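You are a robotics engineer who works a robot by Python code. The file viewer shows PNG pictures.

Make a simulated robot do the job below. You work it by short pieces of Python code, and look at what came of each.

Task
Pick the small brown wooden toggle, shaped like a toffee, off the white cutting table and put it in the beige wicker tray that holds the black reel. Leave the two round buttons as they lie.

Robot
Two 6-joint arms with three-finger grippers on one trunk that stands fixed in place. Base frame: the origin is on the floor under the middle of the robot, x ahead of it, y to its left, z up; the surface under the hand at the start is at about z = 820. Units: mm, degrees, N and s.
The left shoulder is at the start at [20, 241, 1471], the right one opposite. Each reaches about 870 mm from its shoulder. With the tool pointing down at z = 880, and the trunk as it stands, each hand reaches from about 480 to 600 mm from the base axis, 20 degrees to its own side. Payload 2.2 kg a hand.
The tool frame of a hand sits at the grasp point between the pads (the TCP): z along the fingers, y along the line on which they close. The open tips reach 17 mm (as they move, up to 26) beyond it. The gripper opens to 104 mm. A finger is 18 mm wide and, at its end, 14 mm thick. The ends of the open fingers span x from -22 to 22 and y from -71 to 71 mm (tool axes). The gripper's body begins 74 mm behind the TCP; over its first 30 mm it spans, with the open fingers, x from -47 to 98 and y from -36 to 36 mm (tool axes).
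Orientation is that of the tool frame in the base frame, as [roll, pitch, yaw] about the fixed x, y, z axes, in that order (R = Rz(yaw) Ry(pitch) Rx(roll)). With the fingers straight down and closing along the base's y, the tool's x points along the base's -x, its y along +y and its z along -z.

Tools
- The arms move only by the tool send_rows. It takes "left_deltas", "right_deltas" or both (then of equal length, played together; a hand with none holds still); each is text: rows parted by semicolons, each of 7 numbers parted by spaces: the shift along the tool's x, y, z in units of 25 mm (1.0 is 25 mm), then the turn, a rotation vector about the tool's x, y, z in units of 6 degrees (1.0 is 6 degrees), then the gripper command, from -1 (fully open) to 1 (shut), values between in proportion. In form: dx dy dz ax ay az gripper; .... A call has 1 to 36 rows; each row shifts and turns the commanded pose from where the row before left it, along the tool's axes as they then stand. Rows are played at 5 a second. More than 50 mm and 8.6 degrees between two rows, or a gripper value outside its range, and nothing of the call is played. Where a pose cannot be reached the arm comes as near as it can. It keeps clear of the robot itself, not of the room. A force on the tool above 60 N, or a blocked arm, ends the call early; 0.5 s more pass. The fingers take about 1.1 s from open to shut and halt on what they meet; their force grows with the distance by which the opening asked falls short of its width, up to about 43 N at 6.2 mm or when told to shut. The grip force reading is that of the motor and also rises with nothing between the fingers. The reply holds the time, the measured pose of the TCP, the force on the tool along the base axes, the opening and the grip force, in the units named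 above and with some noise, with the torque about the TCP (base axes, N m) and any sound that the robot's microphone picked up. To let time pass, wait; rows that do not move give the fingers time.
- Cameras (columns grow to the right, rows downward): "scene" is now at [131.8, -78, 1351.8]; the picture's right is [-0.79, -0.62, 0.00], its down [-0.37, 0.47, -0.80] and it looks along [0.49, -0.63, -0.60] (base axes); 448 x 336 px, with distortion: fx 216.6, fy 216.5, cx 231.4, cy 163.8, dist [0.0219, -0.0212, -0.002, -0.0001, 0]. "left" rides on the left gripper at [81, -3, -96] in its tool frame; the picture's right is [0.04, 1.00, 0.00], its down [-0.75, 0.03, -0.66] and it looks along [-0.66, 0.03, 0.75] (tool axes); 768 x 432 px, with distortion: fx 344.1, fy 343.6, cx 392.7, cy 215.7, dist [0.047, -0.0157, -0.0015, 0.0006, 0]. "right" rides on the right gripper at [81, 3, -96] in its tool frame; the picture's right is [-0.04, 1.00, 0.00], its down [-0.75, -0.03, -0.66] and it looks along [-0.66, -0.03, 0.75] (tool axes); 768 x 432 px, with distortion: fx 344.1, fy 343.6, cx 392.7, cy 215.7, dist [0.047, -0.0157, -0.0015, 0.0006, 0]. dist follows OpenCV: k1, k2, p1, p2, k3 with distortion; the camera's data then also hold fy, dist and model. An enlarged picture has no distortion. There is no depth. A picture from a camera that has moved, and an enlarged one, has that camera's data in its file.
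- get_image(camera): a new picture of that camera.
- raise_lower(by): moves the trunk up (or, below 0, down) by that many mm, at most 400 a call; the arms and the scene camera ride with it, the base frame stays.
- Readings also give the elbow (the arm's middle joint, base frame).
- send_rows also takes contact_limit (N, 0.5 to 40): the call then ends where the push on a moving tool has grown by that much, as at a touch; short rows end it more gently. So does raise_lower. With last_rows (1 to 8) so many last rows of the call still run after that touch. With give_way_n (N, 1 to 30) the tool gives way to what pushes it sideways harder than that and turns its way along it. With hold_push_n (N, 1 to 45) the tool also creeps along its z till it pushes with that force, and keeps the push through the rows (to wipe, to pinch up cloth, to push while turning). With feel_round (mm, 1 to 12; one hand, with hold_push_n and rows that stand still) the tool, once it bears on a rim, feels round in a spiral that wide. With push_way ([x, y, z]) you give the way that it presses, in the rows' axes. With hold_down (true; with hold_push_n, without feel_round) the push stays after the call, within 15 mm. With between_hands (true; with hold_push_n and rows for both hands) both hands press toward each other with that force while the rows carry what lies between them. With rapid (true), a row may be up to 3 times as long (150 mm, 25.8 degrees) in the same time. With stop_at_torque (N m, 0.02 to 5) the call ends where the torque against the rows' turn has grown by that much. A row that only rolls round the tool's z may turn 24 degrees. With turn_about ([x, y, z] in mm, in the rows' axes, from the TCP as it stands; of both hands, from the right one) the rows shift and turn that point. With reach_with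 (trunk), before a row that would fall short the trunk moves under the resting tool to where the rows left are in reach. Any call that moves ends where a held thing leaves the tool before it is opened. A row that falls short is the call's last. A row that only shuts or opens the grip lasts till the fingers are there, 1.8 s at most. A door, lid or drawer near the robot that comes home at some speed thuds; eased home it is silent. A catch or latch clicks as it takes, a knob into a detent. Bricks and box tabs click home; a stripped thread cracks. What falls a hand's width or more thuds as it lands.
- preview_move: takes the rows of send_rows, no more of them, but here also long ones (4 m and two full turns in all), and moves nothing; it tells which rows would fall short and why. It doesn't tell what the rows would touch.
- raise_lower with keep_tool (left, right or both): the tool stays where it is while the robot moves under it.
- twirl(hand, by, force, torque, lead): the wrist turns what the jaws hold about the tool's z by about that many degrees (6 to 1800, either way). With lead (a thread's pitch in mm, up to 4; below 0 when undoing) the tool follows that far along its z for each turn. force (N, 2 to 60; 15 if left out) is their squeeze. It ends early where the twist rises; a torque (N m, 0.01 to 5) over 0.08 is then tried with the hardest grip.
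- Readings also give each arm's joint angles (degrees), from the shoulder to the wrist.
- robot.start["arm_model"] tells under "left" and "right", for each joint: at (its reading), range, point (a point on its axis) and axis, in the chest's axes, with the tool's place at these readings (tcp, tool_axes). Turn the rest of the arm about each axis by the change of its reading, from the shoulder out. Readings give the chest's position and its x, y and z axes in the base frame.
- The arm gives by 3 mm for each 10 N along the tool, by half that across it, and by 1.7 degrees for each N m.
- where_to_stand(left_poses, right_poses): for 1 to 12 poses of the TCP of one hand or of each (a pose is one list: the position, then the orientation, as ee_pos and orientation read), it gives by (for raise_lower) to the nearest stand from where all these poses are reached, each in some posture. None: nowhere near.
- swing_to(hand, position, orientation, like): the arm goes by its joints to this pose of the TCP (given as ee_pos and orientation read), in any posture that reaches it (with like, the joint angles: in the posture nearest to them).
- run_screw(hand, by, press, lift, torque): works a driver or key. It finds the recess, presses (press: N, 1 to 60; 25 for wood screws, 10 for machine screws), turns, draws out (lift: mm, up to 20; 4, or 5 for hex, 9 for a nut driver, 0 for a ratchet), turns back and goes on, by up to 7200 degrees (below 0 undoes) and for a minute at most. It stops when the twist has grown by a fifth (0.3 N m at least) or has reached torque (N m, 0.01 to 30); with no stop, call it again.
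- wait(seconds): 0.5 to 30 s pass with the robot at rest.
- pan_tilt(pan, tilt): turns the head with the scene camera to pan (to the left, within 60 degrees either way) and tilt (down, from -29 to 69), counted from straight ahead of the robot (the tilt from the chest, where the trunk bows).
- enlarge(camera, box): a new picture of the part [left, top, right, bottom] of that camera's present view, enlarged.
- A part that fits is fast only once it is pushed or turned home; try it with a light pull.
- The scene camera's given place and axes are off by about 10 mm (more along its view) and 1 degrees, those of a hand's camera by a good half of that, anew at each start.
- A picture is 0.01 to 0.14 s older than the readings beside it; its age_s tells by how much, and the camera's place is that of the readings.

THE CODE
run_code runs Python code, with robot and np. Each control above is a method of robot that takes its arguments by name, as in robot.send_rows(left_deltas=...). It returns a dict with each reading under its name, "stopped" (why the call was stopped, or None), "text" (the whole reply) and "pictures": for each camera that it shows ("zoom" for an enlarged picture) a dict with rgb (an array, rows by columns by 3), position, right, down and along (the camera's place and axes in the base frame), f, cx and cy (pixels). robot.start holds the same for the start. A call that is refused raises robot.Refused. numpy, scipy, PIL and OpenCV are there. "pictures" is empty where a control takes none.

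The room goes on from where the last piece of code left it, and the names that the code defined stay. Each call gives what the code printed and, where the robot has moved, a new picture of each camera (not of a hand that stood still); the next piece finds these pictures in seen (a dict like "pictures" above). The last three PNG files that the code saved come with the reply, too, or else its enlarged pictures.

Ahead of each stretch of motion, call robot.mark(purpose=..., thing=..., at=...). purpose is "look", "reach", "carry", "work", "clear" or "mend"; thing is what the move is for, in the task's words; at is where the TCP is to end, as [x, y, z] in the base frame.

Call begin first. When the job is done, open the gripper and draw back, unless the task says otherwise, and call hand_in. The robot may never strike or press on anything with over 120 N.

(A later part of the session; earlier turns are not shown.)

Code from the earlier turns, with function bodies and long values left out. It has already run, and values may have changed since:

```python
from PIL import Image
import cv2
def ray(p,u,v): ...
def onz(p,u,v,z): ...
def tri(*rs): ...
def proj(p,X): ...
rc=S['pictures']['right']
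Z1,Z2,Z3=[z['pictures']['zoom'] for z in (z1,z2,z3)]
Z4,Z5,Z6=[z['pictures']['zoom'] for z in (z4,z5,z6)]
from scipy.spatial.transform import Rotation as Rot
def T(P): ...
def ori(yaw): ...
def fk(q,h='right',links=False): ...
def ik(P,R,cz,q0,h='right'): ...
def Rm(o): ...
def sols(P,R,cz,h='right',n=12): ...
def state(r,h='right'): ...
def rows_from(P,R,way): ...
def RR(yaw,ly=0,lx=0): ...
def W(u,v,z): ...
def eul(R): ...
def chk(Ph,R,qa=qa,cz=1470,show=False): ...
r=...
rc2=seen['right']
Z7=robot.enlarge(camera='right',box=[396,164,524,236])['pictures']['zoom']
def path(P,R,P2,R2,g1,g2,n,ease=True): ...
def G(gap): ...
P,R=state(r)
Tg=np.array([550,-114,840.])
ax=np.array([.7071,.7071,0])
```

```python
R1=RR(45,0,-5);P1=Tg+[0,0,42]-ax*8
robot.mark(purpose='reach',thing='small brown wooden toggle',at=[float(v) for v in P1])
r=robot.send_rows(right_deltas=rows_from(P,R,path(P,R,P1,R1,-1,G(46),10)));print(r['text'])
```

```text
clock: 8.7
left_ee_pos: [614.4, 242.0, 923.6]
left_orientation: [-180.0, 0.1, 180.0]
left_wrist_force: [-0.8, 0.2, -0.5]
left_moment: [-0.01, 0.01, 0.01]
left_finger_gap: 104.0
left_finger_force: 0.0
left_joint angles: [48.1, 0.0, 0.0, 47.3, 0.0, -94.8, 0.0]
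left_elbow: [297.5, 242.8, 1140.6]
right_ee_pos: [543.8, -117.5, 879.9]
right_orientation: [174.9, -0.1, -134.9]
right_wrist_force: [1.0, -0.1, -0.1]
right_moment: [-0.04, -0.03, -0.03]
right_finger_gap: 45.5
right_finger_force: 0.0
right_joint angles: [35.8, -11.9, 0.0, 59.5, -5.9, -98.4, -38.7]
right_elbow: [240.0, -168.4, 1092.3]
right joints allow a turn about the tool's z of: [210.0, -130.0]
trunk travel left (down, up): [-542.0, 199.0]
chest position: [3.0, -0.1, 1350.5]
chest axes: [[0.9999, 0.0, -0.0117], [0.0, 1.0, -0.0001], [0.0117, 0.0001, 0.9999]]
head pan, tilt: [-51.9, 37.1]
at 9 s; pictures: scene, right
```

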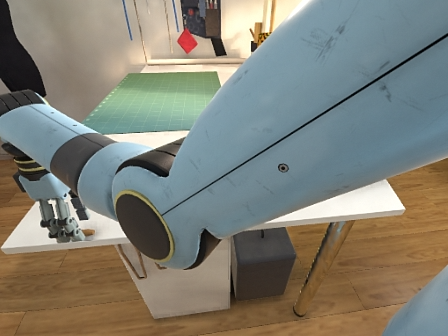

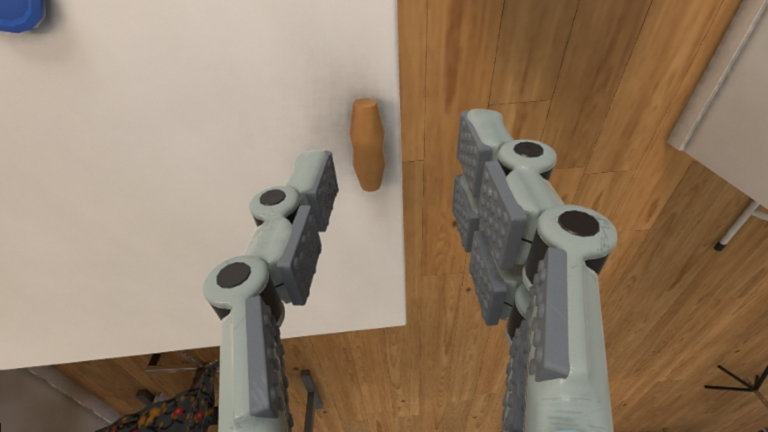

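```python
rc3=seen['right'];sc3=seen['scene'];r3=r
Z8=robot.enlarge(camera='right',box=[272,85,528,229])['pictures']['zoom']
Z9=robot.enlarge(camera='scene',box=[30,190,120,258])['pictures']['zoom']
P,R=state(r)
print('corner',tri(ray(rc,729,214),ray(rc2,457,269.5),ray(rc3,406,324)))
print('corner23',tri(ray(rc2,457,269.5),ray(rc3,406,324)))
print('end',tri(ray(Z7,402,140),ray(rc3,365,102)))
print('end',tri(ray(Z7,402,140),ray(rc3,365,102),ray(Z3,342,183)))
print('tog',onz(rc3,365,102,827),onz(rc3,370,185,827))
print('edge',onz(rc3,397,0,820),onz(rc3,406,324,820))
im=Z8['rgb'].copy()
for q in ([0,0,0],[0,0,24],[9,-22.7,24],[-9,-22.7,24],[22,22.7,24],[4,22.7,24],[-4,22.7,24],[-22,22.7,24]):
    u=proj(Z8,P+R@np.array(q,float))[0];print(q,u);cv2.circle(im,(int(u[0]),int(u[1])),3,(255,0,0),-1)
Image.fromarray(im).save('a.png');Image.fromarray(Z9['rgb']).resize((896,672)).save('b.png')
```

```text
corner (array([646.6,   1.6, 826.8]), [4.6, 2.4, 2.5])
corner23 (array([652.3,   5.2, 823.1]), [0.6, 0.6])
end (array([ 531.3, -139.2,  831.9]), [0.4, 0.4])
end (array([ 529. , -138.6,  835.1]), [2.7, 2.4, 4.8])
tog [ 533.1 -137.9  827. ] [ 565.5 -107.4  827. ]
edge [ 496.7 -152.   820. ] [656.4   9.2 820. ]
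[0, 0, 0] [364.5 397.4]
[0, 0, 24] [364.1 283.8]
[9, -22.7, 24] [192.2 233.7]
[-9, -22.7, 24] [210.2 339.8]
[22, 22.7, 24] [539.7 132.7]
[4, 22.7, 24] [529.9 254.4]
[-4, 22.7, 24] [526.  302.2]
[-22, 22.7, 24] [518.3 398.1]
at 9 s; pictures: a.png, b.png
```

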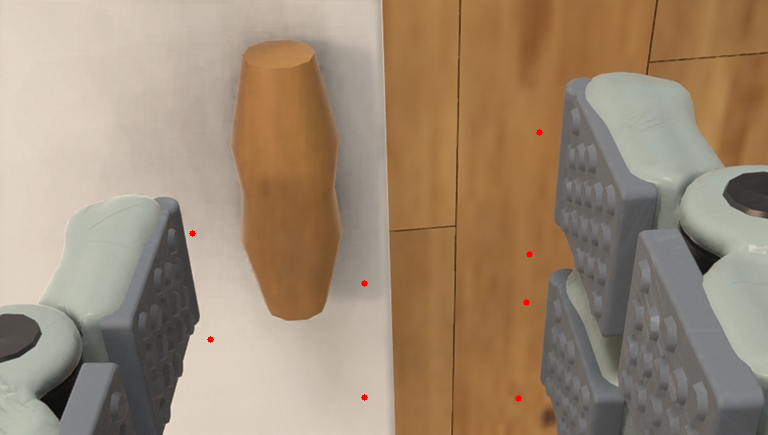

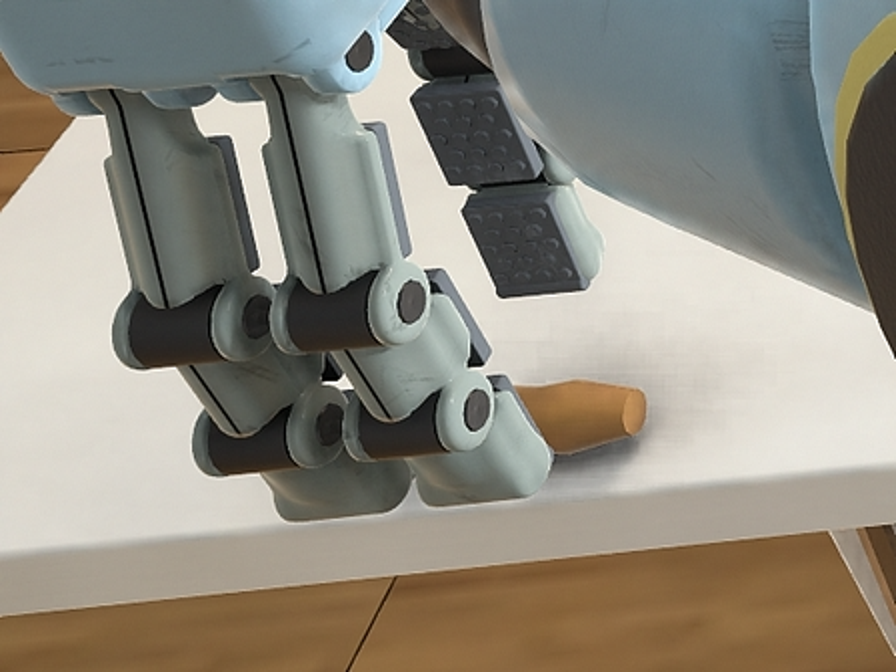

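```python
Z8c=dict(Z8);Z8c['position']=Z8['position']+3*Z8['down']-0.8*Z8['right']
for z in (828,831):
    e1,e2=onz(Z8c,279,54,z),onz(Z8c,297,303,z);c=(e1+e2)/2
    print(z,e1,e2,c,np.linalg.norm(e2-e1),np.degrees(np.arctan2(*(e2-e1)[[1,0]])),np.linalg.norm(onz(Z8c,232,146,z)-onz(Z8c,339,146,z)))
Pg=np.array([550.5,-121.5,846.]);Rg=RR(43.5,0,-2)
print(robot.preview_move(right_deltas=rows_from(P,R,path(P,R,Pg,Rg,G(46),G(36),6)))['text'])
```

```text
828 [ 536.  -136.6  828. ] [ 568.4 -105.4  828. ] [ 552.2 -121.   828. ] 44.95268387400492 43.954237514657265 16.691639030462706
831 [ 535.1 -137.5  831. ] [ 566.8 -106.9  831. ] [ 551.  -122.2  831. ] 44.04683147229912 43.95423751465738 16.355281776543716
every row is in reach
at 9 s; pictures: scene
```

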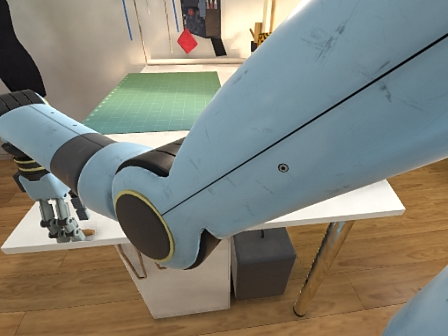

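```python
Pg=np.array([552,-122,847.]);Rg=RR(44,0,-2)
robot.mark(purpose='reach',thing='small brown wooden toggle',at=[float(v) for v in Pg])
Pm=Pg+[0,0,16]
way=path(P,R,Pm,Rg,G(46),G(38),4,False)+path(Pm,Rg,Pg,Rg,G(38),G(38),5,False)
r=robot.send_rows(right_deltas=rows_from(P,R,way),contact_limit=4);print(r['text'])
```

```text
clock: 11.0
left_ee_pos: [614.5, 242.1, 923.5]
left_orientation: [-180.0, 0.0, 180.0]
left_wrist_force: [-0.3, 0.3, -0.5]
left_moment: [-0.03, -0.01, -0.01]
left_finger_gap: 104.0
left_finger_force: 0.1
left_joint angles: [48.1, 0.0, 0.0, 47.3, 0.0, -94.8, 0.0]
left_elbow: [297.5, 242.8, 1140.6]
right_ee_pos: [552.8, -123.3, 848.2]
right_orientation: [177.9, -0.3, -136.0]
right_wrist_force: [-0.2, -0.8, 0.1]
right_moment: [0.02, -0.01, 0.0]
right_finger_gap: 36.6
right_finger_force: 0.1
right_joint angles: [36.5, -11.6, 0.0, 52.7, -7.8, -90.5, -37.0]
right_elbow: [243.8, -169.9, 1094.0]
right joints allow a turn about the tool's z of: [210.0, -130.0]
trunk travel left (down, up): [-542.0, 199.0]
chest position: [3.1, -0.1, 1350.5]
chest axes: [[0.9999, 0.0, -0.0118], [0.0, 1.0, -0.0001], [0.0118, 0.0001, 0.9999]]
head pan, tilt: [-51.9, 37.1]
at 11 s; pictures: scene, right
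```

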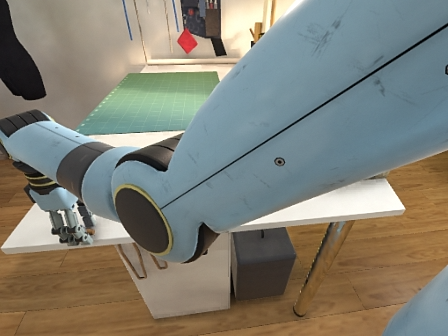

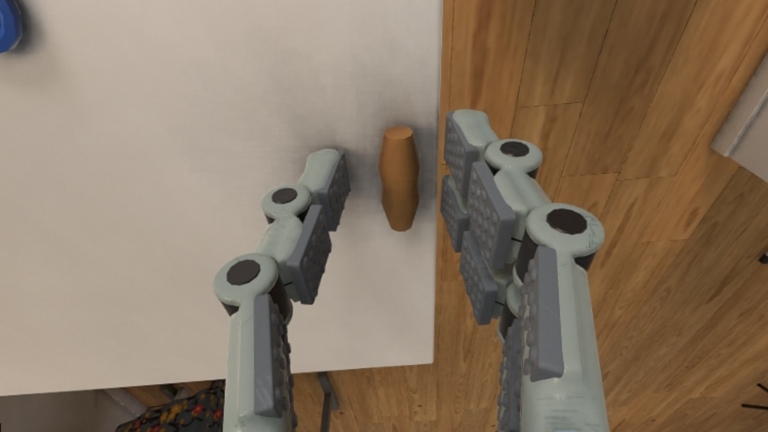

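```python
rc4=seen['right'];r4=r
Z10=robot.enlarge(camera='right',box=[272,95,528,239])['pictures']['zoom']
Z11=robot.enlarge(camera='scene',box=[38,200,114,257])['pictures']['zoom']
Image.fromarray(Z10['rgb']).save('a.png');Image.fromarray(Z11['rgb']).resize((896,672)).save('b.png')
def cor(p):
    p=dict(p);p['position']=p['position']+3*p['down']-0.8*p['right'];return p
print('end',tri(ray(cor(Z8),279,54),ray(cor(rc4),398,132.5)),tri(ray(cor(Z8),279,54),ray(cor(rc4),398,132.5),ray(cor(Z7),402,140)))
print('corner',tri(ray(cor(rc3),406,324),ray(cor(rc4),433,362),ray(cor(rc2),457,269.5)))
```

```text
end (array([ 531.5, -141.6,  844.5]), [0.5, 0.5]) (array([ 534.5, -137.8,  833.6]), [0.5, 1.2, 1.2])
corner (array([650.6,   0.7, 829.2]), [0.3, 0.9, 1.1])
at 11 s; pictures: a.png, b.png
```

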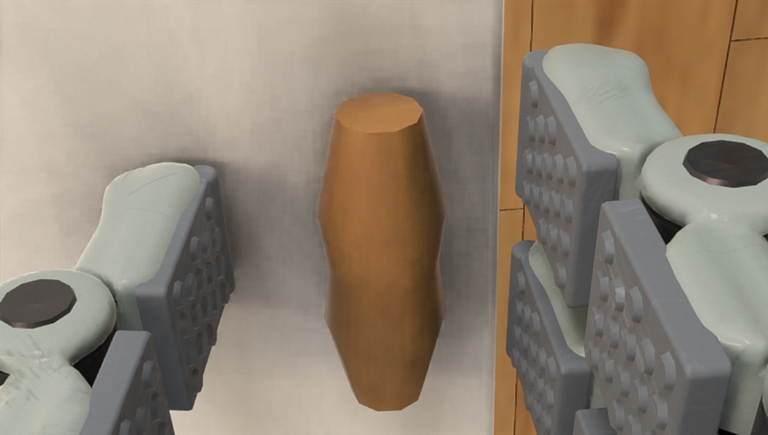

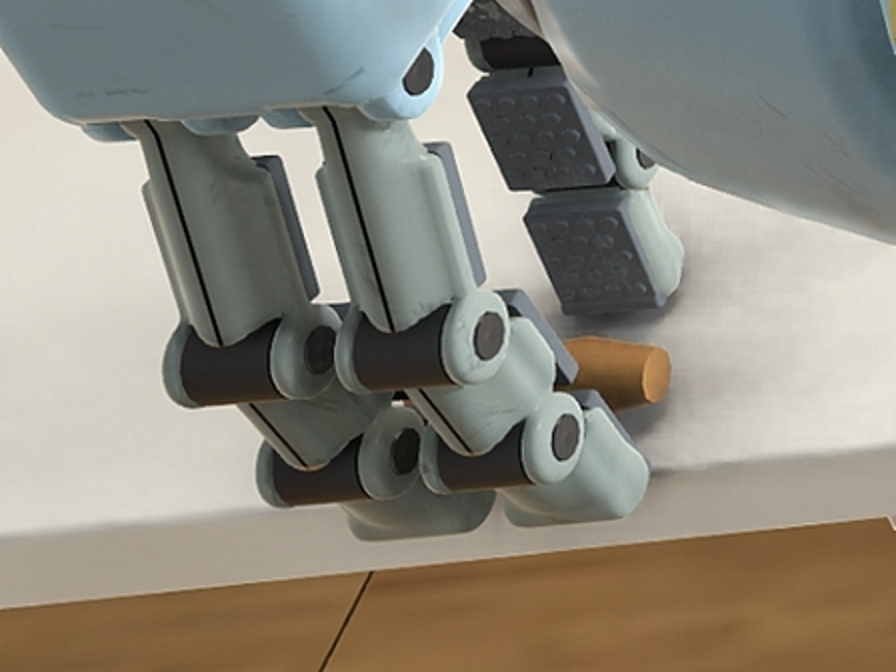

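```python
robot.mark(purpose='reach',thing='small brown wooden toggle',at=[552,-122.5,848])
r=robot.send_rows(right_deltas=f'0 0.04 0 0 0 0 {G(27):.3f}; 0 0 0 0 0 0 {G(20):.3f}; 0 0 0 0 0 0 {G(14):.3f}; 0 0 0 0 0 0 {G(8):.3f}');print(r['text'])
```

```text
clock: 12.6
left_ee_pos: [614.4, 242.1, 923.6]
left_orientation: [-180.0, 0.0, 180.0]
left_wrist_force: [-0.3, 0.1, -0.7]
left_mean force: [-0.04, 0.1, -0.17]
left_moment: [0.02, 0.03, 0.04]
left_finger_gap: 104.0
left_finger_force: 0.1
left_joint angles: [48.1, 0.0, 0.0, 47.2, 0.0, -94.8, 0.0]
left_elbow: [297.5, 242.8, 1140.6]
right_ee_pos: [551.3, -122.6, 847.6]
right_orientation: [177.8, -0.3, -136.2]
right_wrist_force: [0.8, -0.4, -0.1]
right_mean force: [0.26, -0.07, 0.09]
right_moment: [0.0, -0.04, -0.01]
right_finger_gap: 13.5
right_finger_force: 26.6
right_joint angles: [36.4, -11.7, 0.0, 52.8, -7.9, -90.6, -37.0]
right_elbow: [243.8, -169.9, 1094.0]
right joints allow a turn about the tool's z of: [210.0, -130.0]
trunk travel left (down, up): [-542.0, 199.0]
chest position: [3.0, -0.1, 1350.5]
chest axes: [[0.9999, 0.0, -0.0117], [0.0, 1.0, -0.0001], [0.0117, 0.0001, 0.9999]]
head pan, tilt: [-51.9, 37.1]
at 13 s; pictures: scene, right
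```

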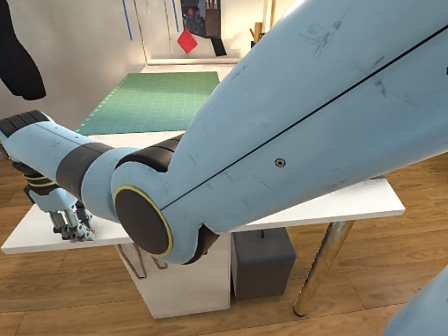

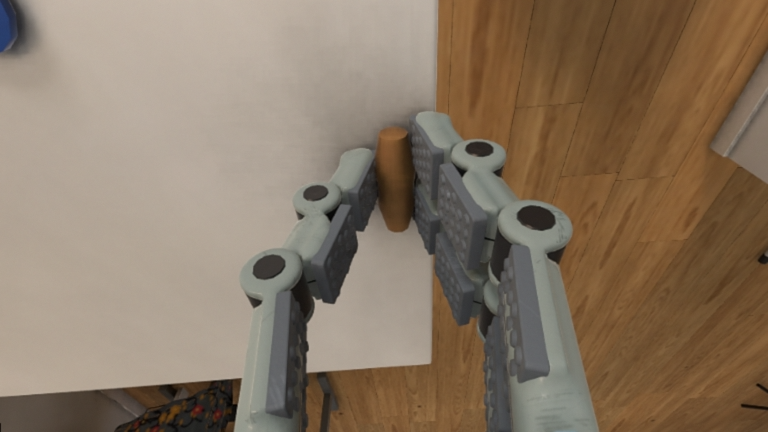

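```python
rc5=seen['right']
for z in (890,900,910,920):
    print(z,'block top',[T(onz(Z4,*q,z)) for q in ((207,118),(338,110),(190,74),(310,67))],'hand',T(onz(Z6,225,42,z)),'black top',T(onz(Z5,163,89,z)),T(onz(Z5,90,80,z)),T(onz(Z5,241,105,z)),T(onz(Z5,160,50,z)),T(onz(Z5,170,134,z)))
for z in (870,880,890): print(z,'small top',T(onz(Z4,132,93,z)),T(onz(Z6,378,188,z)))
print('back wall foot',[T(onz(Z6,*q,826)) for q in ((0,10),(200,130),(445,285))])
print('back rim inner',[T(onz(Z6,*q,870)) for q in ((0,92),(200,205),(400,318))])
print('left rim inner',[T(onz(Z6,*q,870)) for q in ((605,0),(450,285))])
```

```text
890 block top [array([ 90., 119.]), array([193., 114.]), array([ 93., 175.]), array([194., 170.])] hand [119. 157.] black top [269. 129.] [216. 149.] [319. 101.] [292. 180.] [247.  77.]
900 block top [array([ 85., 107.]), array([186., 102.]), array([ 88., 162.]), array([186., 158.])] hand [114. 151.] black top [260. 118.] [209. 137.] [309.  90.] [283. 167.] [239.  66.]
910 block top [array([80., 96.]), array([178.,  91.]), array([ 83., 150.]), array([179., 145.])] hand [110. 144.] black top [251. 106.] [201. 124.] [299.  79.] [274. 154.] [230.  56.]
920 block top [array([75., 84.]), array([171.,  79.]), array([ 78., 137.]), array([172., 132.])] hand [106. 138.] black top [242.  94.] [193. 112.] [289.  68.] [264. 141.] [222.  45.]
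870 small top [ 48. 182.] [ 72. 187.]
880 small top [ 45. 170.] [ 70. 180.]
890 small top [ 41. 157.] [ 67. 173.]
back wall foot [array([212., 243.]), array([146., 241.]), array([ 45., 243.])]
back rim inner [array([182., 239.]), array([121., 238.]), array([ 47., 236.])]
left rim inner [array([37., 74.]), array([ 37., 207.])]
at 13 s; pictures: none, as the robot has not moved
```

```python
P,R=state(r)
def ontool(p,u,v,x,P,R):
    o,d=ray(cor(p),u,v);o=R.T@(o-P);d=R.T@d;return o+d*(x-o[0])/d[0]
for nm,q in dict(th_knuckle=(269,266,11),th_out=(240,275,8),f_knuckle=(536,218,24),f_out=(573,228,21),th_dist=(315,193,11),th_dist_out=(293,200,8),f_dist=(479,149,24),f_dist_out=(505,155,21)).items(): print(nm,ontool(rc5,*q,P,R))
from scipy.interpolate import CubicSpline
def curve(pts,n):
    pts=np.array(pts,float);m=len(pts)-1
    from math import comb
    t=np.linspace(0,1,400)[:,None];C=sum(comb(m,i)*t**i*(1-t)**(m-i)*pts[i] for i in range(m+1))
    L=np.r_[0,np.cumsum(np.linalg.norm(np.diff(C,axis=0),axis=1))]
    s=np.arange(1,n+1)/n;s=s*s*(3-2*s)
    return np.stack([np.interp(s*L[-1],L,C[:,k]) for k in range(3)],1),s
Pt=W(150,187,985);Rt=RR(46.4);print(Pt)
C,s=curve([P,P+[15,-25,120],[520,-330,1020],[450,-640,1000],Pt],26)
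w=Rot.from_matrix(R.T@Rt).as_rotvec()
way=[(c,R@Rot.from_rotvec(w*k).as_matrix(),G(8)) for c,k in zip(C,s)]
print(np.c_[C,[T(c) for c in C]])
carry=rows_from(P,R,way)
print(robot.preview_move(right_deltas=rows_from(P,R,way+[(W(150,187,900),Rt,G(8)),(W(150,187,848),Rt,G(8))]))['text'])
```

```text
th_knuckle [ 11.  -35.  -36.7]
th_out [  8.  -43.5 -37. ]
f_knuckle [ 24.   32.1 -35. ]
f_out [ 21.   41.3 -35.6]
th_dist [ 11.  -28.3  -5.2]
th_dist_out [  8.  -36.4  -4.9]
f_dist [24.  24.8 -2.4]
f_dist_out [21.  33.4 -1.5]
[ 364.9 -703.6  985. ]
[[ 551.6 -123.2  850.4 -399.   -78. ]
 [ 552.5 -125.4  858.5 -398.   -76. ]
 [ 553.4 -130.2  871.1 -395.   -72. ]
 [ 553.8 -138.8  887.  -389.   -66. ]
 [ 553.1 -152.5  904.6 -379.   -57. ]
 [ 550.8 -171.6  922.  -363.   -45. ]
 [ 547.  -195.7  938.  -343.   -32. ]
 [ 541.6 -223.8  952.  -319.   -16. ]
 [ 535.  -255.3  963.9 -292.     1. ]
 [ 527.3 -289.2  973.6 -262.    19. ]
 [ 518.6 -324.8  981.4 -230.    37. ]
 [ 509.2 -361.5  987.5 -197.    55. ]
 [ 499.1 -398.8  992.  -163.    74. ]
 [ 488.5 -436.   995.1 -129.    92. ]
 [ 477.3 -472.7  997.   -95.   109. ]
 [ 465.8 -508.4  997.9  -61.   125. ]
 [ 453.9 -542.4  997.9  -28.   140. ]
 [ 441.8 -574.5  997.2    3.   154. ]
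 [ 429.5 -603.9  995.9   33.   165. ]
 [ 417.2 -630.3  994.2   61.   174. ]
 [ 405.  -653.2  992.2   86.   181. ]
 [ 393.3 -672.   990.2  108.   186. ]
 [ 382.5 -686.4  988.2  125.   188. ]
 [ 373.4 -696.3  986.5  139.   188. ]
 [ 367.2 -701.9  985.4  147.   187. ]
 [ 364.9 -703.6  985.   150.   187. ]]
right hand would fall short: row 10, 11, 12, 13, 14 (row 10: joint 5 at its end (1 is at the shoulder); short by 11.0 mm and 0.0 degrees; another posture of the arm reaches the last pose; with reach_with the robot looks for a place from which the rows are in reach)
at 13 s; pictures: scene
```

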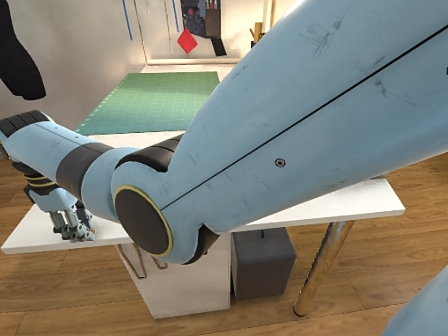

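```python
Pt=W(145,188,975)
C,s=curve([P,P+[18,-22,85],[585,-330,925],[500,-600,1000],Pt],24)
way=[(c,R@Rot.from_rotvec(w*k).as_matrix(),G(8)) for c,k in zip(C,s)]
print(np.c_[C,[T(c) for c in C]])
pv=robot.preview_move(right_deltas=rows_from(P,R,way+[(W(150,187,900),Rt,G(8)),(W(150,187,848),Rt,G(8))]))['text'];print(pv)
if pv.startswith('every row'):
    robot.mark(purpose='carry',thing='small brown wooden toggle',at=[float(v) for v in Pt])
    r=robot.send_rows(right_deltas=rows_from(P,R,way));print(r['text'])
```

```text
[[ 552.  -123.5  850.7 -399.   -78. ]
 [ 553.9 -127.2  859.5 -398.   -74. ]
 [ 556.8 -135.9  871.8 -393.   -66. ]
 [ 559.8 -151.4  884.9 -384.   -53. ]
 [ 562.  -173.3  896.9 -370.   -36. ]
 [ 562.9 -200.5  907.5 -351.   -17. ]
 [ 562.1 -231.7  916.8 -328.     4. ]
 [ 559.4 -266.   925.2 -301.    26. ]
 [ 554.9 -302.7  933.  -271.    48. ]
 [ 548.4 -341.   940.3 -239.    70. ]
 [ 540.  -380.1  947.2 -205.    91. ]
 [ 529.7 -419.5  953.7 -169.   110. ]
 [ 517.7 -458.5  959.8 -133.   128. ]
 [ 504.  -496.3  965.3  -96.   145. ]
 [ 488.9 -532.5  970.2  -59.   159. ]
 [ 472.6 -566.3  974.2  -24.   170. ]
 [ 455.5 -597.3  977.1   10.   179. ]
 [ 438.1 -624.7  979.    42.   186. ]
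 [ 420.9 -648.3  979.7   71.   189. ]
 [ 404.6 -667.5  979.3   96.   191. ]
 [ 390.4 -682.2  978.2  117.   191. ]
 [ 379.1 -692.6  976.7  132.   190. ]
 [ 371.7 -698.7  975.5  142.   189. ]
 [ 369.1 -700.7  975.   145.   188. ]]
every row is in reach
clock: 17.7
left_ee_pos: [614.2, 241.9, 923.7]
left_orientation: [-180.0, 0.0, 180.0]
left_wrist_force: [-0.1, -0.9, 0.1]
left_moment: [-0.01, 0.0, -0.01]
left_finger_gap: 104.0
left_finger_force: 0.1
left_joint angles: [48.1, 0.0, 0.0, 47.2, 0.0, -94.8, 0.0]
left_elbow: [297.5, 242.8, 1140.6]
right_ee_pos: [372.5, -702.9, 973.9]
right_orientation: [-179.9, 0.0, -133.4]
right_wrist_force: [-0.1, -0.4, 0.3]
right_moment: [0.01, -0.01, 0.0]
right_finger_gap: 13.5
right_finger_force: 26.8
right_joint angles: [16.3, 61.4, 0.0, 60.5, 57.7, -90.4, -72.2]
right_elbow: [99.5, -544.6, 1199.8]
right joints allow a turn about the tool's z of: [240.0, -100.0]
trunk travel left (down, up): [-542.0, 199.0]
chest position: [2.8, -0.5, 1350.5]
chest axes: [[0.9999, 0.0, -0.0115], [0.0, 1.0, 0.0003], [0.0115, -0.0003, 0.9999]]
head pan, tilt: [-51.9, 37.1]
at 18 s; pictures: scene, right
```

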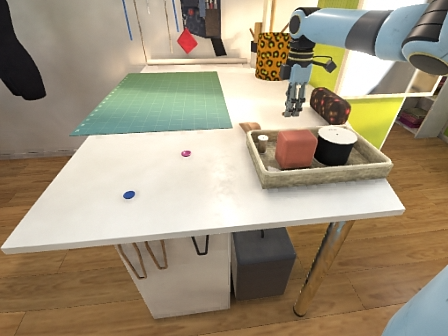

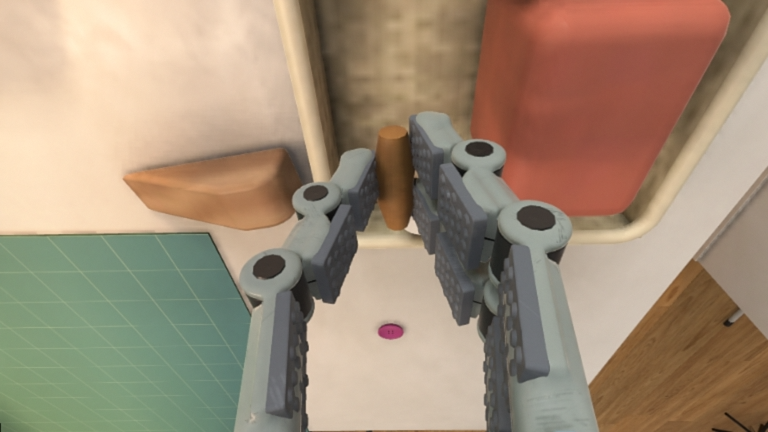

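```python
rc6=cor(seen['right']);sc6=seen['scene'];r6=r
P,R=state(r);print('tcp',T(P))
Z12=robot.enlarge(camera='scene',box=[236,80,376,185])['pictures']['zoom']
Z13=robot.enlarge(camera='right',box=[250,0,590,191])['pictures']['zoom']
Image.fromarray(Z12['rgb']).resize((1120,840),Image.LANCZOS).save('a.png');Image.fromarray(Z13['rgb']).save('b.png')
print('wall foot',[T(onz(rc6,*q,826)) for q in ((317,0),(338,150))])
print('rim inner',[T(onz(rc6,*q,870)) for q in ((298,0),(330,170))])
for z in (910,920,930): print(z,'block edge',[T(onz(rc6,*q,z)) for q in ((540,20),(510,130),(728,15),(625,208))])
print('block foot',[T(onz(rc6,*q,832)) for q in ((487,0),(472,130))])
im=rc6['rgb'].copy()
for u in range(80,200,20):
  for v in range(140,250,20):
    q=proj(rc6,W(u,v,826))[0];cv2.circle(im,(int(q[0]),int(q[1])),2,(0,0,255) if (u,v)!=(140,180) else (255,255,0),-1)
Image.fromarray(im).save('c.png')
```

```text
tcp [144. 192.]
wall foot [array([184., 238.]), array([ 81., 240.])]
rim inner [array([192., 239.]), array([ 91., 239.])]
910 block edge [array([187., 131.]), array([138., 134.]), array([185.,  56.]), array([83., 55.])]
920 block edge [array([189., 135.]), array([143., 137.]), array([187.,  64.]), array([92., 64.])]
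930 block edge [array([192., 138.]), array([149., 141.]), array([190.,  73.]), array([101.,  72.])]
block foot [array([181., 136.]), array([ 98., 135.])]
at 18 s; pictures: a.png, b.png, c.png
```

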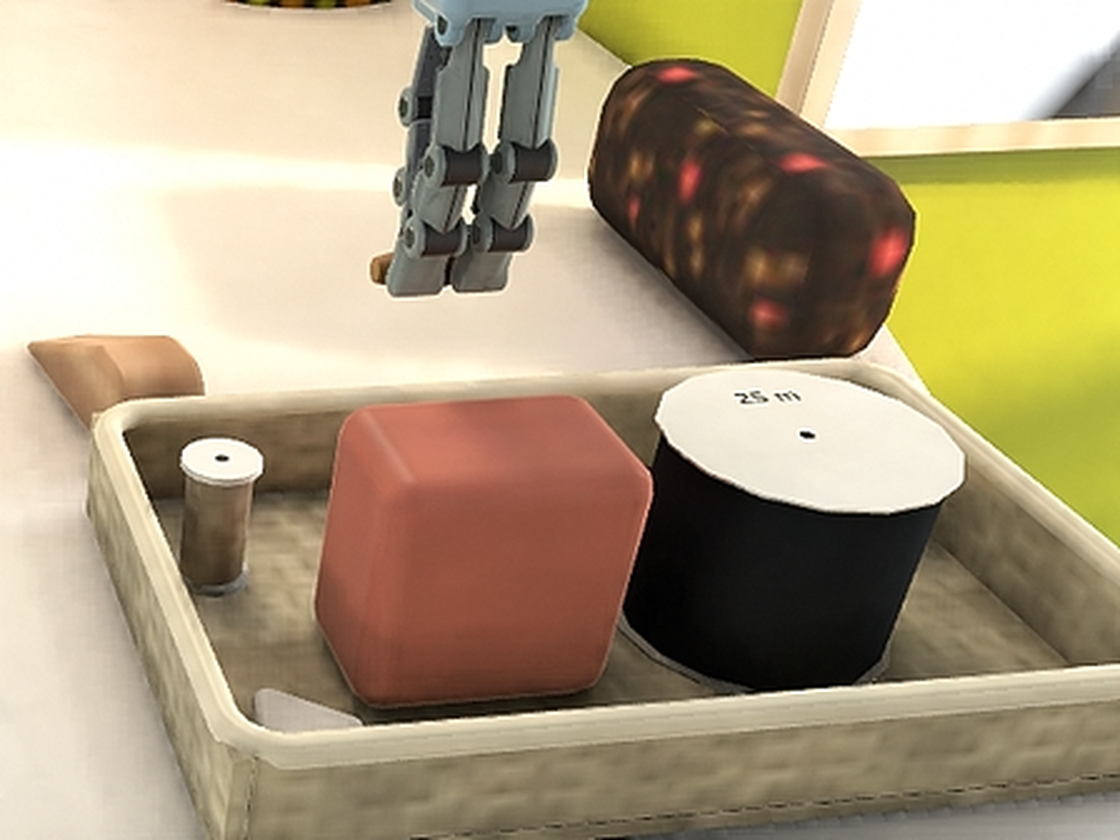

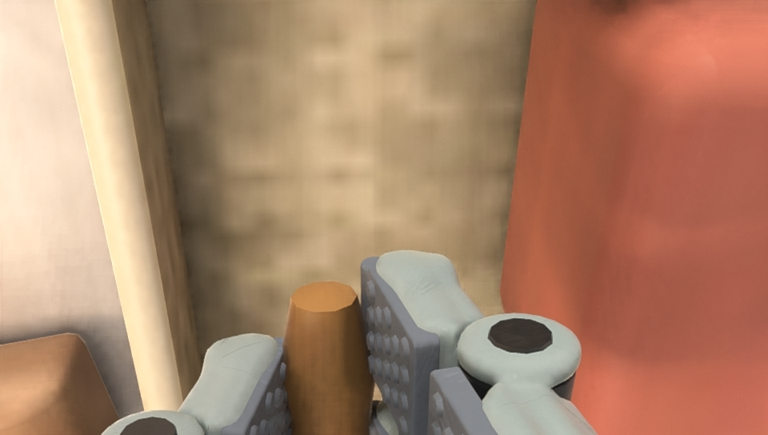

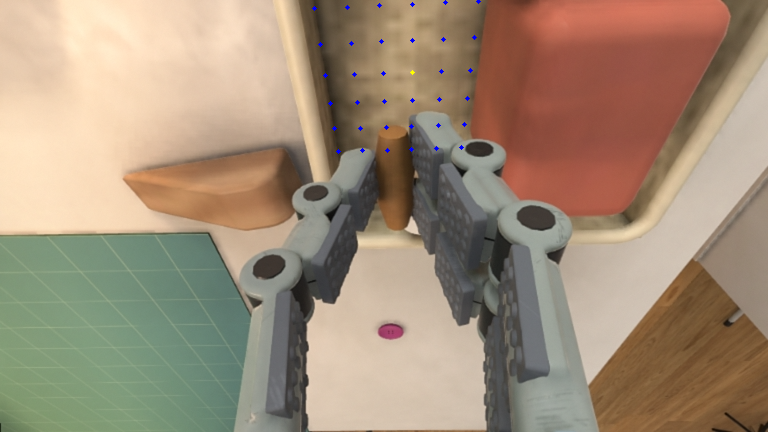

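```python
Pm=W(143,191,876);Pe=W(143,191,846)
robot.mark(purpose='carry',thing='small brown wooden toggle',at=[float(v) for v in W(143,191,853)])
r=robot.send_rows(right_deltas=rows_from(P,R,path(P,R,Pm,R,G(8),G(8),8)));print(r['stopped'],r['right_ee_pos'],r['right_wrist_force'])
if r['stopped'] is None and np.linalg.norm(r['right_wrist_force'])<2.5:
    r=robot.send_rows(right_deltas=rows_from(Pm,R,path(Pm,R,Pe,R,G(8),G(8),12,False)),contact_limit=2.5);print(r['text'])
```

```text
None [372.8, -701.5, 875.8] [0.1, 0.3, -0.3]
clock: 22.5
left_ee_pos: [614.3, 242.0, 923.6]
left_orientation: [-180.0, 0.0, 180.0]
left_wrist_force: [-0.1, 0.2, -0.1]
left_moment: [-0.03, 0.03, -0.03]
left_finger_gap: 104.0
left_finger_force: 0.0
left_joint angles: [48.1, 0.0, 0.0, 47.2, 0.0, -94.8, 0.0]
left_elbow: [297.5, 242.8, 1140.6]
right_ee_pos: [372.4, -702.6, 857.9]
right_orientation: [180.0, 0.0, -133.4]
right_wrist_force: [-0.2, -0.8, 0.0]
right_moment: [-0.05, -0.02, 0.0]
right_finger_gap: 13.5
right_finger_force: 26.8
right_joint angles: [24.5, 49.1, 0.0, 39.0, 45.1, -77.8, -83.5]
right_elbow: [140.1, -499.9, 1159.0]
right joints allow a turn about the tool's z of: [250.0, -80.0]
trunk travel left (down, up): [-542.0, 200.0]
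chest position: [2.9, -0.2, 1350.5]
chest axes: [[0.9999, 0.0, -0.0116], [0.0, 1.0, 0.0], [0.0116, 0.0, 0.9999]]
head pan, tilt: [-51.9, 37.1]
stopped in row 10 (right hand): the force on the tool changed by as much as was asked; the commanded pose now lies on the row's line, as far along as the tool got
at 23 s; pictures: scene, right
```

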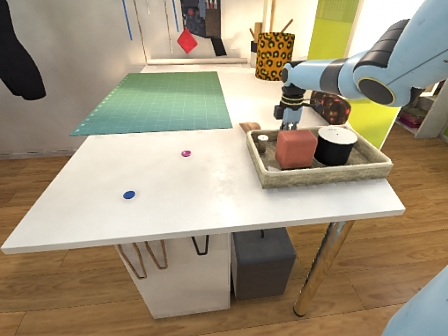

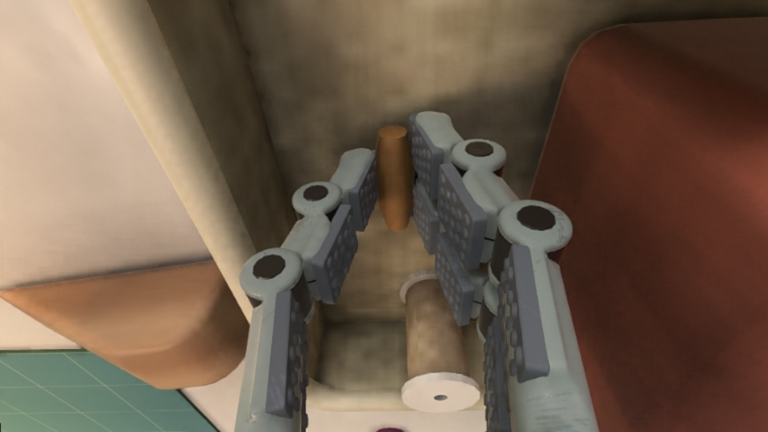

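```python
rc7=cor(seen['right'])
print('small reel top',tri(ray(rc7,440.5,398),ray(cor(Z6),378,188)),'base',tri(ray(rc7,428,291),ray(cor(Z6),446,138)))
P,R=state(r)
robot.mark(purpose='clear',thing='small brown wooden toggle',at=[float(v) for v in P])
r=robot.send_rows(right_deltas=f'0 0 0 0 0 0 {G(16):.3f}; 0 0 0 0 0 0 {G(24):.3f}');print(r['text'])
```

```text
small reel top (array([ 414. , -633.6,  894.1]), [0.8, 0.8]) base (array([ 414.4, -634.3,  838.4]), [1.2, 1.2])
clock: 23.3
left_ee_pos: [614.4, 241.8, 923.6]
left_orientation: [-180.0, 0.0, 180.0]
left_wrist_force: [-0.9, -0.9, -0.2]
left_mean force: [-0.07, -0.2, -0.22]
left_moment: [-0.01, -0.02, 0.01]
left_finger_gap: 104.0
left_finger_force: 0.1
left_joint angles: [48.1, 0.0, 0.0, 47.2, 0.0, -94.8, 0.0]
left_elbow: [297.5, 242.8, 1140.6]
right_ee_pos: [372.4, -703.0, 858.0]
right_orientation: [180.0, -0.1, -133.4]
right_wrist_force: [0.7, 0.3, -0.4]
right_mean force: [0.16, -0.1, 0.04]
right_moment: [0.0, 0.03, 0.01]
right_finger_gap: 23.4
right_finger_force: 0.0
right_joint angles: [24.6, 49.1, 0.0, 38.9, 44.9, -77.8, -83.5]
right_elbow: [144.5, -501.0, 1156.5]
right joints allow a turn about the tool's z of: [250.0, -80.0]
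trunk travel left (down, up): [-542.0, 200.0]
chest position: [3.0, -0.5, 1350.5]
chest axes: [[0.9999, 0.0, -0.0116], [0.0, 1.0, 0.0002], [0.0116, -0.0002, 0.9999]]
head pan, tilt: [-51.9, 37.1]
at 23 s; pictures: scene, right
```

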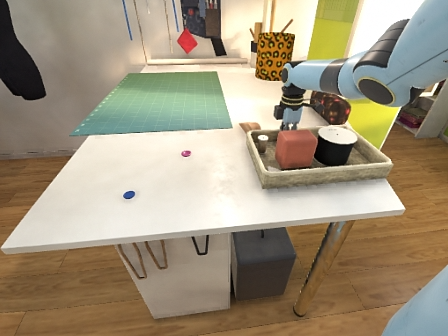

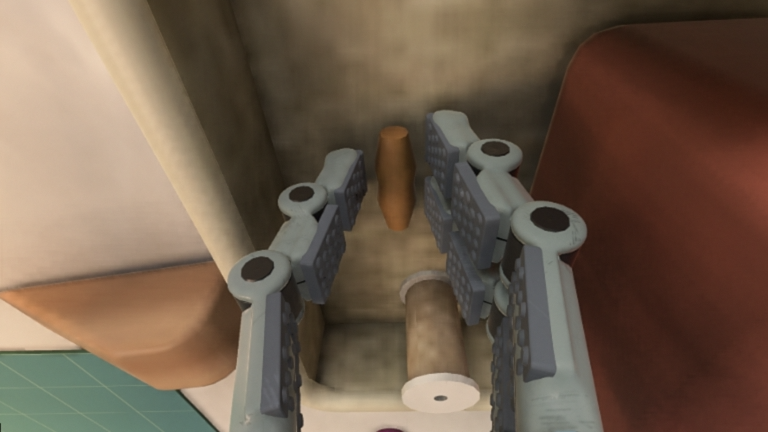

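```python
P,R=state(r);Pu=P+[0,0,175]
way=[];g=G(24)
for p,rr,_ in path(P,R,Pu,R,0,0,13):
    if p[2]>975: g=max(-1,g-0.33)
    way.append((p,rr,g))
rows=rows_from(P,R,way)
pv=robot.preview_move(right_deltas=rows)['text'];print(pv)
if pv.startswith('every row'):
    robot.mark(purpose='clear',thing='small brown wooden toggle',at=[float(v) for v in Pu])
    r=robot.send_rows(right_deltas=rows);print(r['text'])
    s_end=robot.get_image(camera='scene')['pictures']['scene']
    Image.fromarray(np.vstack([sc6['rgb'][100:260],s_end['rgb'][100:260]])).resize((1344,960),Image.LANCZOS).save('a.png')
```

```text
every row is in reach
clock: 26.3
left_ee_pos: [614.3, 241.8, 923.7]
left_orientation: [-180.0, 0.0, 180.0]
left_wrist_force: [0.3, -1.0, -0.5]
left_moment: [-0.01, 0.0, 0.01]
left_finger_gap: 104.0
left_finger_force: 0.0
left_joint angles: [48.1, 0.0, 0.0, 47.2, 0.0, -94.8, 0.0]
left_elbow: [297.5, 242.8, 1140.6]
right_ee_pos: [370.3, -700.4, 1032.7]
right_orientation: [-179.8, -0.1, -133.2]
right_wrist_force: [-0.5, 0.3, 0.5]
right_moment: [-0.02, 0.02, 0.0]
right_finger_gap: 103.6
right_finger_force: 0.0
right_joint angles: [15.4, 67.5, 0.0, 66.7, 63.6, -94.7, -68.4]
right_elbow: [87.4, -559.6, 1229.8]
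right joints allow a turn about the tool's z of: [240.0, -100.0]
trunk travel left (down, up): [-542.0, 200.0]
chest position: [2.9, -0.5, 1350.5]
chest axes: [[0.9999, 0.0, -0.0116], [0.0, 1.0, 0.0002], [0.0116, -0.0002, 0.9999]]
head pan, tilt: [-51.9, 37.1]
at 26 s; pictures: scene, right, a.png
```

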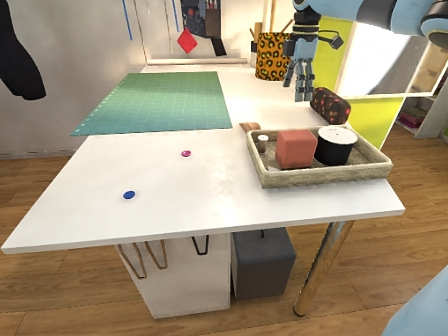

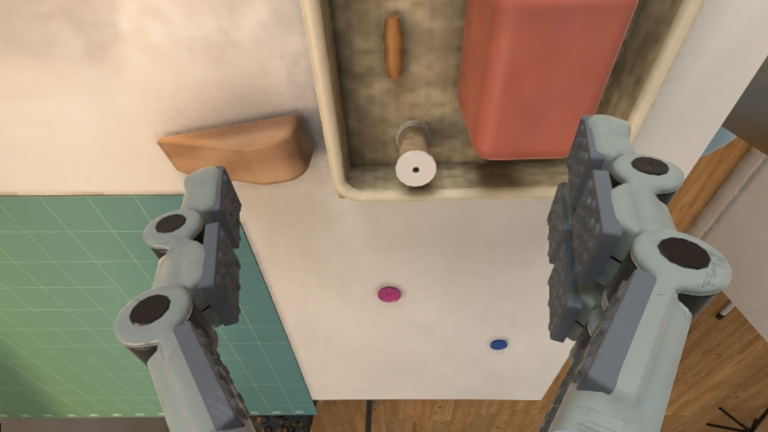

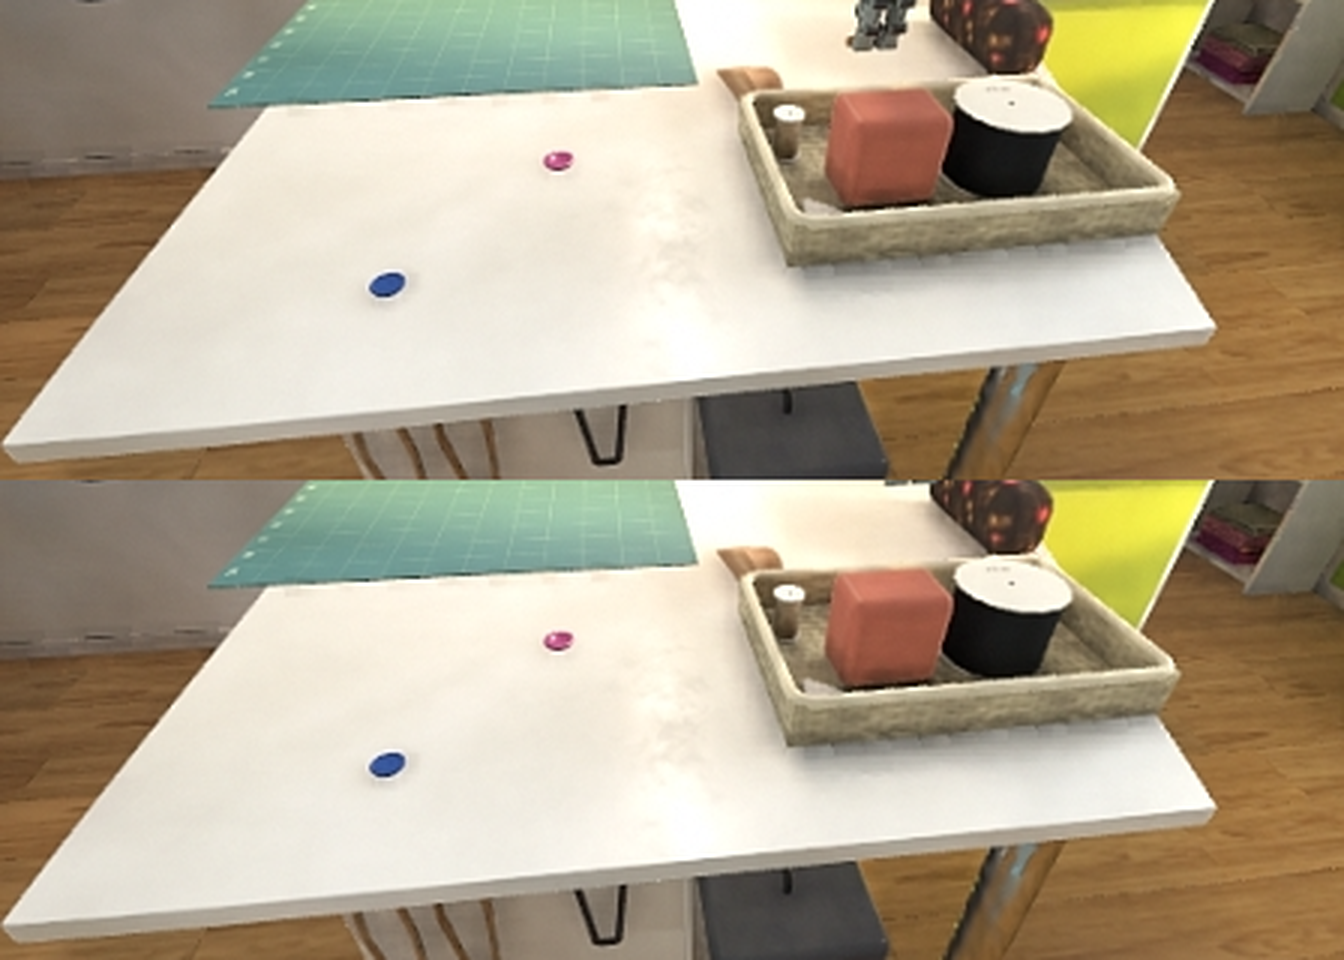

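Request:
hand_in()

```text
Handed in.
```

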